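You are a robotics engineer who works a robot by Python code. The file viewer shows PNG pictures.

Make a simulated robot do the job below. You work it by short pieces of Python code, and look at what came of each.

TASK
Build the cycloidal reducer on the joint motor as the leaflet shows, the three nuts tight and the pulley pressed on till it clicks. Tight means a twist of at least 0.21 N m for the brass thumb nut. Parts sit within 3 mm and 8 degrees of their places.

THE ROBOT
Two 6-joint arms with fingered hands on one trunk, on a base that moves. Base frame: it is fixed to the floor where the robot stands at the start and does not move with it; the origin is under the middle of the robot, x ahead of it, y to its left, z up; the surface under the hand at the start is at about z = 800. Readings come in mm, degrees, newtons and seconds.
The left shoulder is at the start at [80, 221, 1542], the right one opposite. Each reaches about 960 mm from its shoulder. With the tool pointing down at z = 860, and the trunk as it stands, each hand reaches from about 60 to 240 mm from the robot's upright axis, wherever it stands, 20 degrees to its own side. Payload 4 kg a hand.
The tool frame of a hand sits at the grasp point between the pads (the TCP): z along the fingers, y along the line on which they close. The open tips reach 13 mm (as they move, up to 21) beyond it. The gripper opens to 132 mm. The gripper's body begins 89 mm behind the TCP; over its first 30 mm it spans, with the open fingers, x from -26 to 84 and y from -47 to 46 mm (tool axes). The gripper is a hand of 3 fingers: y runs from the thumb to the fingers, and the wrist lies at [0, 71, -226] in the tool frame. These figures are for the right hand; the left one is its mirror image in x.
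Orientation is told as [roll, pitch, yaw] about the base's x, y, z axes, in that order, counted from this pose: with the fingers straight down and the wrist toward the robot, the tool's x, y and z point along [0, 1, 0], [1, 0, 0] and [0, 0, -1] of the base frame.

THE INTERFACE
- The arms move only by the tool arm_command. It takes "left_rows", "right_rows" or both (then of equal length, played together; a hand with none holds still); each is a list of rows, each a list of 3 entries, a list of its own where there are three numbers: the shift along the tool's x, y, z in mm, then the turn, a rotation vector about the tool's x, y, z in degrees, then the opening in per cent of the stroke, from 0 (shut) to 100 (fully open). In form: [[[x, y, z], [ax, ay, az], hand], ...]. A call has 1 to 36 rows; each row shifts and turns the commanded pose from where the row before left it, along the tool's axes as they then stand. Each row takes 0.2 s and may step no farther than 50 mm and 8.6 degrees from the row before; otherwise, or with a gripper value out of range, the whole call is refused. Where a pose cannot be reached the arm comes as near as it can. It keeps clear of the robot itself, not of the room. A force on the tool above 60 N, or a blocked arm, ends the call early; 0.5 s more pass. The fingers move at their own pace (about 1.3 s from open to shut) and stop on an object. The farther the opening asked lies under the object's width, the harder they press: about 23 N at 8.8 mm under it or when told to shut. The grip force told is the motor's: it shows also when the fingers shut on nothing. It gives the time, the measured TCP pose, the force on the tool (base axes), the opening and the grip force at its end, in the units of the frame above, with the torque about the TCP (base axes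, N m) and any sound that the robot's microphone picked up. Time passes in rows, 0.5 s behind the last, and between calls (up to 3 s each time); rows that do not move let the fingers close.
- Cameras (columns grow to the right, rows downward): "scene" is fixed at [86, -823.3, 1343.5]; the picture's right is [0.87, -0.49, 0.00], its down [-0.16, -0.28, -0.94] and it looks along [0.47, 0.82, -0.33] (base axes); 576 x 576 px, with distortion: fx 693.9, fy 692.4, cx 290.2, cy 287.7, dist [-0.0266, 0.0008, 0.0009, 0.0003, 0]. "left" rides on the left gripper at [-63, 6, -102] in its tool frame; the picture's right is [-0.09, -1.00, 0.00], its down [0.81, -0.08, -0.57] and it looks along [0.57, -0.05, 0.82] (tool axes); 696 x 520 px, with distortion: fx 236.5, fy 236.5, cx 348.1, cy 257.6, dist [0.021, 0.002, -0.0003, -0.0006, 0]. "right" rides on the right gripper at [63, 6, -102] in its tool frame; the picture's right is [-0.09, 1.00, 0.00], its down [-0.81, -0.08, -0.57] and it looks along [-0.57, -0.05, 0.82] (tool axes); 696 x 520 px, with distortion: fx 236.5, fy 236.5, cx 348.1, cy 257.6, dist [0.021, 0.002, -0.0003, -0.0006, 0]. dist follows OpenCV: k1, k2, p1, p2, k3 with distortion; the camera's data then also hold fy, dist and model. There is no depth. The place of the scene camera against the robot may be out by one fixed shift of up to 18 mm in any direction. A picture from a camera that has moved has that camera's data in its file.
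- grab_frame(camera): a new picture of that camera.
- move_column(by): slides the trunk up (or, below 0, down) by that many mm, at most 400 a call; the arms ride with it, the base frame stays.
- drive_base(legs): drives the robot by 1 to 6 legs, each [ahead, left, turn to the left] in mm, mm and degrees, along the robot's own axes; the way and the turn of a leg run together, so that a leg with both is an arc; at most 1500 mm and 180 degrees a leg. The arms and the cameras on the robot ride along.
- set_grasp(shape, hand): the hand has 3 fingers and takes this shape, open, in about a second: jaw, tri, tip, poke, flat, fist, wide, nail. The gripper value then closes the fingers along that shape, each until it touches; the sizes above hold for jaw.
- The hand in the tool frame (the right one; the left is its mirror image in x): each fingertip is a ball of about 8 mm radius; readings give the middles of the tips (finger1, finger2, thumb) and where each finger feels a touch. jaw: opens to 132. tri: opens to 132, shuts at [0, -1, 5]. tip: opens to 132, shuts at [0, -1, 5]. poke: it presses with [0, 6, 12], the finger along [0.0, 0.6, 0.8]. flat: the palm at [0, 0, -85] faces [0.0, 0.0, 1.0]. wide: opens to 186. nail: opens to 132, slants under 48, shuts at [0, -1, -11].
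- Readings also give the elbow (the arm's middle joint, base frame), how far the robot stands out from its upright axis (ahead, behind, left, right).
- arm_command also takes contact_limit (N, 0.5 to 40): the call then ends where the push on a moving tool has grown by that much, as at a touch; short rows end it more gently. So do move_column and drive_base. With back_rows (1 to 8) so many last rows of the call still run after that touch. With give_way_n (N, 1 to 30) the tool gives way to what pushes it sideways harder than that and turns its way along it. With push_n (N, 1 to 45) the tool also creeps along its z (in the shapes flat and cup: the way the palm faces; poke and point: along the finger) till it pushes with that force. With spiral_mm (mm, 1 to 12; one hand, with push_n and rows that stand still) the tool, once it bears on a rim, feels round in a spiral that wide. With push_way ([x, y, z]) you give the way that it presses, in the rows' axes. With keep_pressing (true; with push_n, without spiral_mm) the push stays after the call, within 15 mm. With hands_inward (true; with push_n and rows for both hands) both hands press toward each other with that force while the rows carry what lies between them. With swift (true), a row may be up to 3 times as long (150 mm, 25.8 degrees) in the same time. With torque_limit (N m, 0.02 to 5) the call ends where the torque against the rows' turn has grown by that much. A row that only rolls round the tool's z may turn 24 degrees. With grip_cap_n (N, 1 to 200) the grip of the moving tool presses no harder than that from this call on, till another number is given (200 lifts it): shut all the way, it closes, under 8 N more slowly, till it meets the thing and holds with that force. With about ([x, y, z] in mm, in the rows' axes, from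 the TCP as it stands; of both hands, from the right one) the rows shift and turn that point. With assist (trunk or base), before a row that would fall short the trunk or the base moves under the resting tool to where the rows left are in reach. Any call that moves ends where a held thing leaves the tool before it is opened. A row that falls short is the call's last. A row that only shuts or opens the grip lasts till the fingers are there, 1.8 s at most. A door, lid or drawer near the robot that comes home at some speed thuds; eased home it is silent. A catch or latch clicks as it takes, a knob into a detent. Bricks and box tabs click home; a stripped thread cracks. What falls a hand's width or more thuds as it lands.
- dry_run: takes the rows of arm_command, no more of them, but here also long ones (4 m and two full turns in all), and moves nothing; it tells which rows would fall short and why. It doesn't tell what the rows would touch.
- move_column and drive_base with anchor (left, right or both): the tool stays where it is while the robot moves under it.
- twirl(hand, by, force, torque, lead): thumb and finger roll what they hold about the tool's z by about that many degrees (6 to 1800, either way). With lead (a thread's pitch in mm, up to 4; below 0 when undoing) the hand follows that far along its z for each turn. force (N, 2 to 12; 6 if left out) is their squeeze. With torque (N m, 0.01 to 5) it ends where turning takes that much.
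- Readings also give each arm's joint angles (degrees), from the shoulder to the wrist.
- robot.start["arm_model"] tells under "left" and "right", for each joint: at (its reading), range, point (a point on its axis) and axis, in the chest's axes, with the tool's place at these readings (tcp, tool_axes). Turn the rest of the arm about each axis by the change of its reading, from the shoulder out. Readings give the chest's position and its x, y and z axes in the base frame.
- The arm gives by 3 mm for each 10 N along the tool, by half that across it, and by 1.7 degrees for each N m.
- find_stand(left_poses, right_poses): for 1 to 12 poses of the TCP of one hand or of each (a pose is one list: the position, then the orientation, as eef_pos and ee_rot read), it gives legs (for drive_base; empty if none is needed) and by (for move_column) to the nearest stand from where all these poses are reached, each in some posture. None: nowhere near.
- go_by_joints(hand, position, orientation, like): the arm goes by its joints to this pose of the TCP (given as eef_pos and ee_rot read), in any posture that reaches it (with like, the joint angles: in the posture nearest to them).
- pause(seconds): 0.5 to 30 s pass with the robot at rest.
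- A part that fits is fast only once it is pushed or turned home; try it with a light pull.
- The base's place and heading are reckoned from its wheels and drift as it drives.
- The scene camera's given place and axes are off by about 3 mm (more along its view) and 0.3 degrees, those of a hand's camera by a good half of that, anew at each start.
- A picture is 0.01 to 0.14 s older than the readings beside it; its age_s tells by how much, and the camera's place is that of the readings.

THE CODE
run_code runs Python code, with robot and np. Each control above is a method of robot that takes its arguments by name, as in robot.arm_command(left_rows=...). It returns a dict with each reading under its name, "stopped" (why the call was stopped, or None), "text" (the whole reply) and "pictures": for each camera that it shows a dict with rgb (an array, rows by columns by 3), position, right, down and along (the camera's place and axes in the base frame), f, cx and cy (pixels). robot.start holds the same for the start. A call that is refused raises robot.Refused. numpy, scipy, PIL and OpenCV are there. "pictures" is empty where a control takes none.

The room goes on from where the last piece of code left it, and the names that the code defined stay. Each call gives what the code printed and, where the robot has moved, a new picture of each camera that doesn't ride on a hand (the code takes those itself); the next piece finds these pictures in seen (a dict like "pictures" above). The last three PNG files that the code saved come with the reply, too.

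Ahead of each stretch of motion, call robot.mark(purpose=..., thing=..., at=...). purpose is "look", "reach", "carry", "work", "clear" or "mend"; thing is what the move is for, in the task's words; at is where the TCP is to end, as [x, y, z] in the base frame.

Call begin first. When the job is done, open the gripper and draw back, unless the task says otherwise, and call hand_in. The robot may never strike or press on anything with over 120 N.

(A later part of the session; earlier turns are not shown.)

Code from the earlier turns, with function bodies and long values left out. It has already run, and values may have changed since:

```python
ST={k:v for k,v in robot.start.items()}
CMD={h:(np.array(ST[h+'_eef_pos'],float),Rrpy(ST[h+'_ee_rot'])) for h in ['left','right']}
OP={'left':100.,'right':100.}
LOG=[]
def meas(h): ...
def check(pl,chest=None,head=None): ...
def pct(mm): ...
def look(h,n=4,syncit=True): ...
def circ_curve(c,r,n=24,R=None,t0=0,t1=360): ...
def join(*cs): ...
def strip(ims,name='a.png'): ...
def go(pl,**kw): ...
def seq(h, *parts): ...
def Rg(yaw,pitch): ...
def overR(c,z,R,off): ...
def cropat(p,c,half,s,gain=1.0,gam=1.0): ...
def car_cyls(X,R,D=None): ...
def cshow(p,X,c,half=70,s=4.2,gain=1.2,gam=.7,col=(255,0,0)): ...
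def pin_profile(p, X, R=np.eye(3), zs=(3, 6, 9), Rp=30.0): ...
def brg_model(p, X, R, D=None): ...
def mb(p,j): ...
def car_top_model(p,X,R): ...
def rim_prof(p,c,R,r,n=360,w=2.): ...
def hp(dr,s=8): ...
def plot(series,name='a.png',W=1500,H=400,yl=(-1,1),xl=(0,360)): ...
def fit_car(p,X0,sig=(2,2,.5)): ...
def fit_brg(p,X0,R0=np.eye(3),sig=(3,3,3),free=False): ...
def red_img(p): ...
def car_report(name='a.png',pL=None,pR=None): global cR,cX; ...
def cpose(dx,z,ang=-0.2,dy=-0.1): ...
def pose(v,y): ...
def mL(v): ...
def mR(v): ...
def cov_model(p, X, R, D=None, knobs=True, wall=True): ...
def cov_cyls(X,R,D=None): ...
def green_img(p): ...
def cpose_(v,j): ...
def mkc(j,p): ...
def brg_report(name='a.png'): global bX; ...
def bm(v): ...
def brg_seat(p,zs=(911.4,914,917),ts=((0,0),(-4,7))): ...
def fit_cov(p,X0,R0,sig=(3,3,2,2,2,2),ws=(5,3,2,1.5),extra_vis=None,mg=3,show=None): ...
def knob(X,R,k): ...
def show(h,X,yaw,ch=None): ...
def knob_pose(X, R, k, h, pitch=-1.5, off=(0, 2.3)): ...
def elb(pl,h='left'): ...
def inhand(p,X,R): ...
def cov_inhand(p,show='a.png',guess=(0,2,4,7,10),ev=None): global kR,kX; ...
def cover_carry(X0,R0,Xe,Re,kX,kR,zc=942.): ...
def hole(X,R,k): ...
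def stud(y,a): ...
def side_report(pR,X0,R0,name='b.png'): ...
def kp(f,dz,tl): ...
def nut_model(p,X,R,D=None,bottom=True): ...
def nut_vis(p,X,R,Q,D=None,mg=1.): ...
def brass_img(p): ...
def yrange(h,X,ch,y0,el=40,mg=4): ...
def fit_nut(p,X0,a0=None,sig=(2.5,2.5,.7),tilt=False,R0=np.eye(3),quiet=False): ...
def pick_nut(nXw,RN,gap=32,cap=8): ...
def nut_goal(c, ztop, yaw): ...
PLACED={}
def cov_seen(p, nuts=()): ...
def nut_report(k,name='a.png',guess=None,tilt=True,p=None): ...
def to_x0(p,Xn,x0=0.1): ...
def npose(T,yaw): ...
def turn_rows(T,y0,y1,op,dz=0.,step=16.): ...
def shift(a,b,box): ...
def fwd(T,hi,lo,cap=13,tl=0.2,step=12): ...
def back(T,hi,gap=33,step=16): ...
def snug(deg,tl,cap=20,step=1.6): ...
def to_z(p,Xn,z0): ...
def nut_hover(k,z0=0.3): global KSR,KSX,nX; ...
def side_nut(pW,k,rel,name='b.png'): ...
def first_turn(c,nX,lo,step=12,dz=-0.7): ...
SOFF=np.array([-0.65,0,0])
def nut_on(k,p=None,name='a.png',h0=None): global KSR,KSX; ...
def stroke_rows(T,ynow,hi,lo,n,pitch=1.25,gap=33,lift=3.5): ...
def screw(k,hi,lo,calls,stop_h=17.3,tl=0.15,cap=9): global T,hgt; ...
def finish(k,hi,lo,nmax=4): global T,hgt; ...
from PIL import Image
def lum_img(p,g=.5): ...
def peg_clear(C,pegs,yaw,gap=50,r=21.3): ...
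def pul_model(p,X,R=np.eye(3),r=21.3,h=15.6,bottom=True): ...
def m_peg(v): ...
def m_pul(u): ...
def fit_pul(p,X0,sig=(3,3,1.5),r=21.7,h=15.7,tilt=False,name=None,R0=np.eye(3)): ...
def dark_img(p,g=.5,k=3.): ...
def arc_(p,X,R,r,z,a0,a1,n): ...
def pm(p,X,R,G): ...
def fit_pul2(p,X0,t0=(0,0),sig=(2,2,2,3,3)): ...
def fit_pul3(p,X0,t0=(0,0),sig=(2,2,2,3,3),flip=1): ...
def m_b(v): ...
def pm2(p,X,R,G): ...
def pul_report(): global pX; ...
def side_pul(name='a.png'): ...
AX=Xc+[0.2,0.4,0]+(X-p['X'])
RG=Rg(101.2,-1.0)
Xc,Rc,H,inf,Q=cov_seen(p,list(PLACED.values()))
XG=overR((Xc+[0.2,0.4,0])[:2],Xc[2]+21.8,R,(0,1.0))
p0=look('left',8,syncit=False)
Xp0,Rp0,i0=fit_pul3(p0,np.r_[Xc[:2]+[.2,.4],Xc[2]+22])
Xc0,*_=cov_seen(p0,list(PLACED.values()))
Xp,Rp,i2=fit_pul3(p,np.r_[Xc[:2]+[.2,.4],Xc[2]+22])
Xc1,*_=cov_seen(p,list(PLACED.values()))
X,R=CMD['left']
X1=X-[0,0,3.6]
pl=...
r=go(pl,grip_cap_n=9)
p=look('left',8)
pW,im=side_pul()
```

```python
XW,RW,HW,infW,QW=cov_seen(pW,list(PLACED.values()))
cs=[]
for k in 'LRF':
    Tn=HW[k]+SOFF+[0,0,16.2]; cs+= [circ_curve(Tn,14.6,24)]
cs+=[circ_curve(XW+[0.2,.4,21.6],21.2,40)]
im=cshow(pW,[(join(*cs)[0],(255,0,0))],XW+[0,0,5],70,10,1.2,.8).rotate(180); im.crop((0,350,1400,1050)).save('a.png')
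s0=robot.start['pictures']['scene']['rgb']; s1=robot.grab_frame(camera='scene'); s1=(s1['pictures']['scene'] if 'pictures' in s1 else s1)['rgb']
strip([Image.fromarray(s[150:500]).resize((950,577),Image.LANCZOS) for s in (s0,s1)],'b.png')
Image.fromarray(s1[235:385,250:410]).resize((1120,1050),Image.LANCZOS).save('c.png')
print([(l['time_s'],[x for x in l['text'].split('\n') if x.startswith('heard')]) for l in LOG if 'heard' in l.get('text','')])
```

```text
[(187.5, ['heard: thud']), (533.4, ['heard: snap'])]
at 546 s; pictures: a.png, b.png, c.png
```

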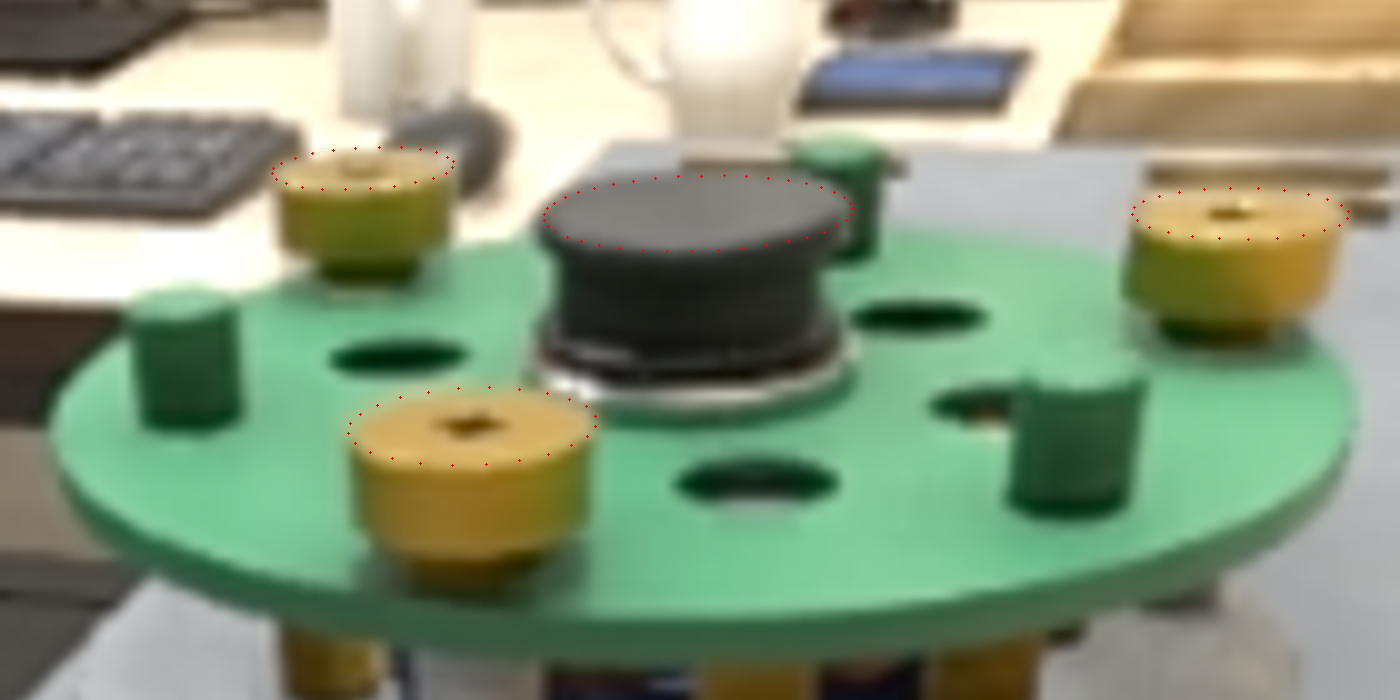

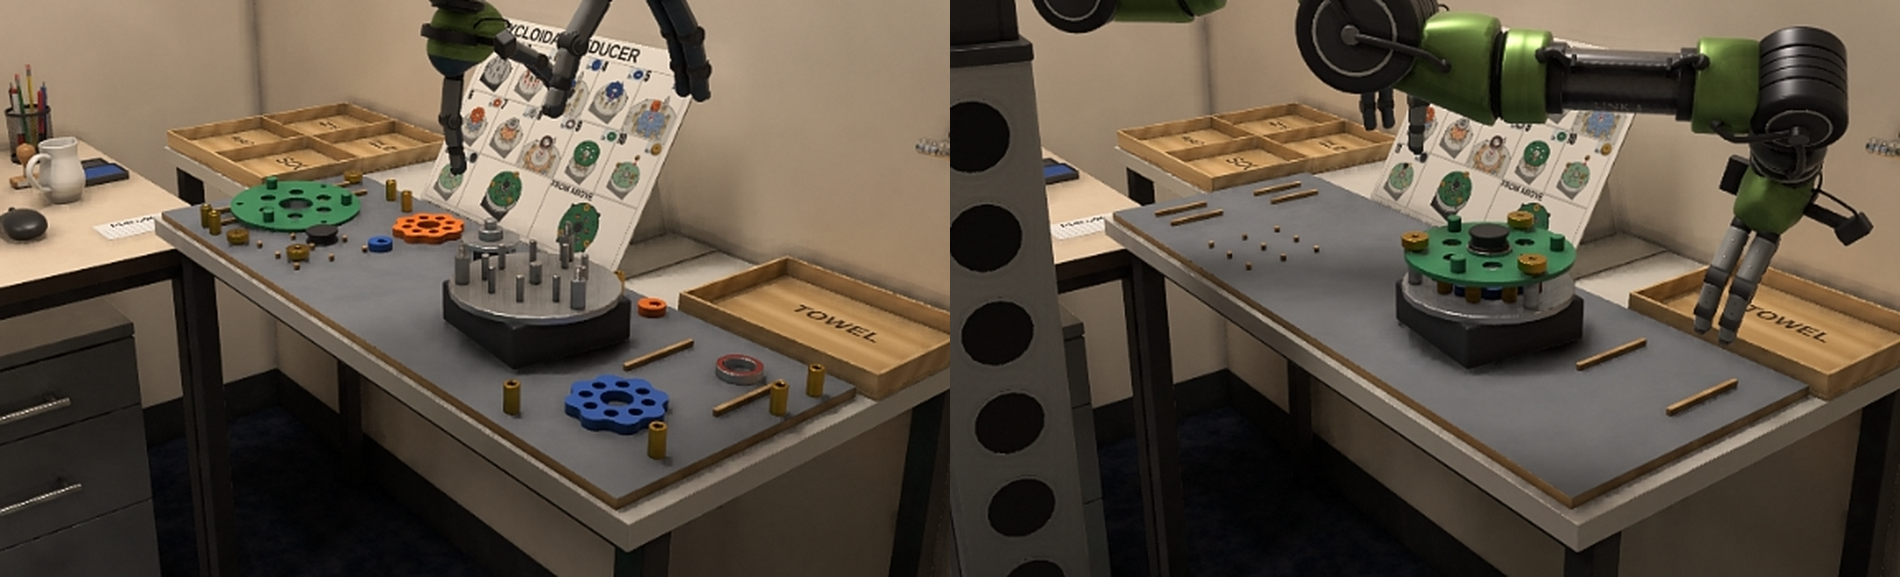

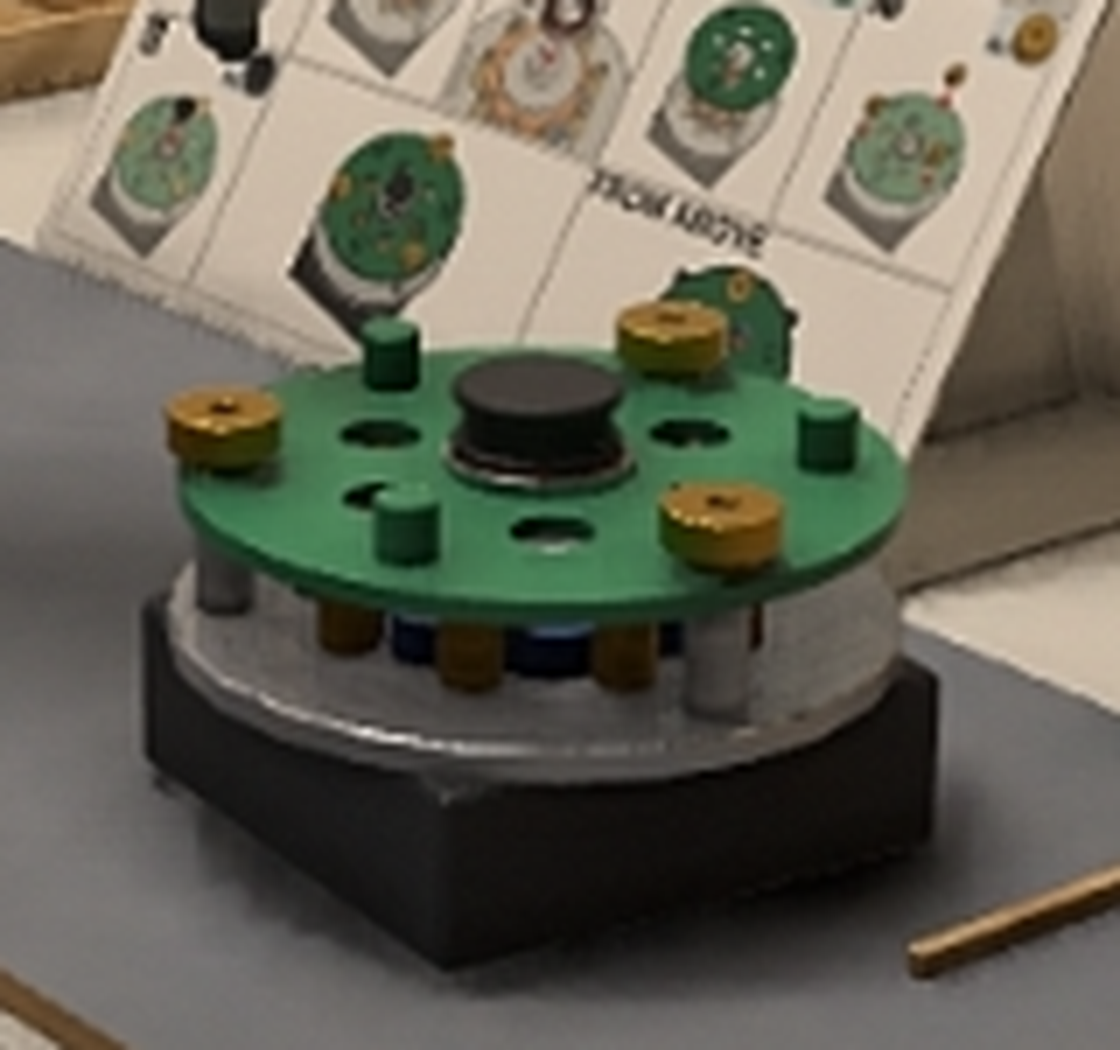

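Request:
hand_in()

```text
Handed in.
```

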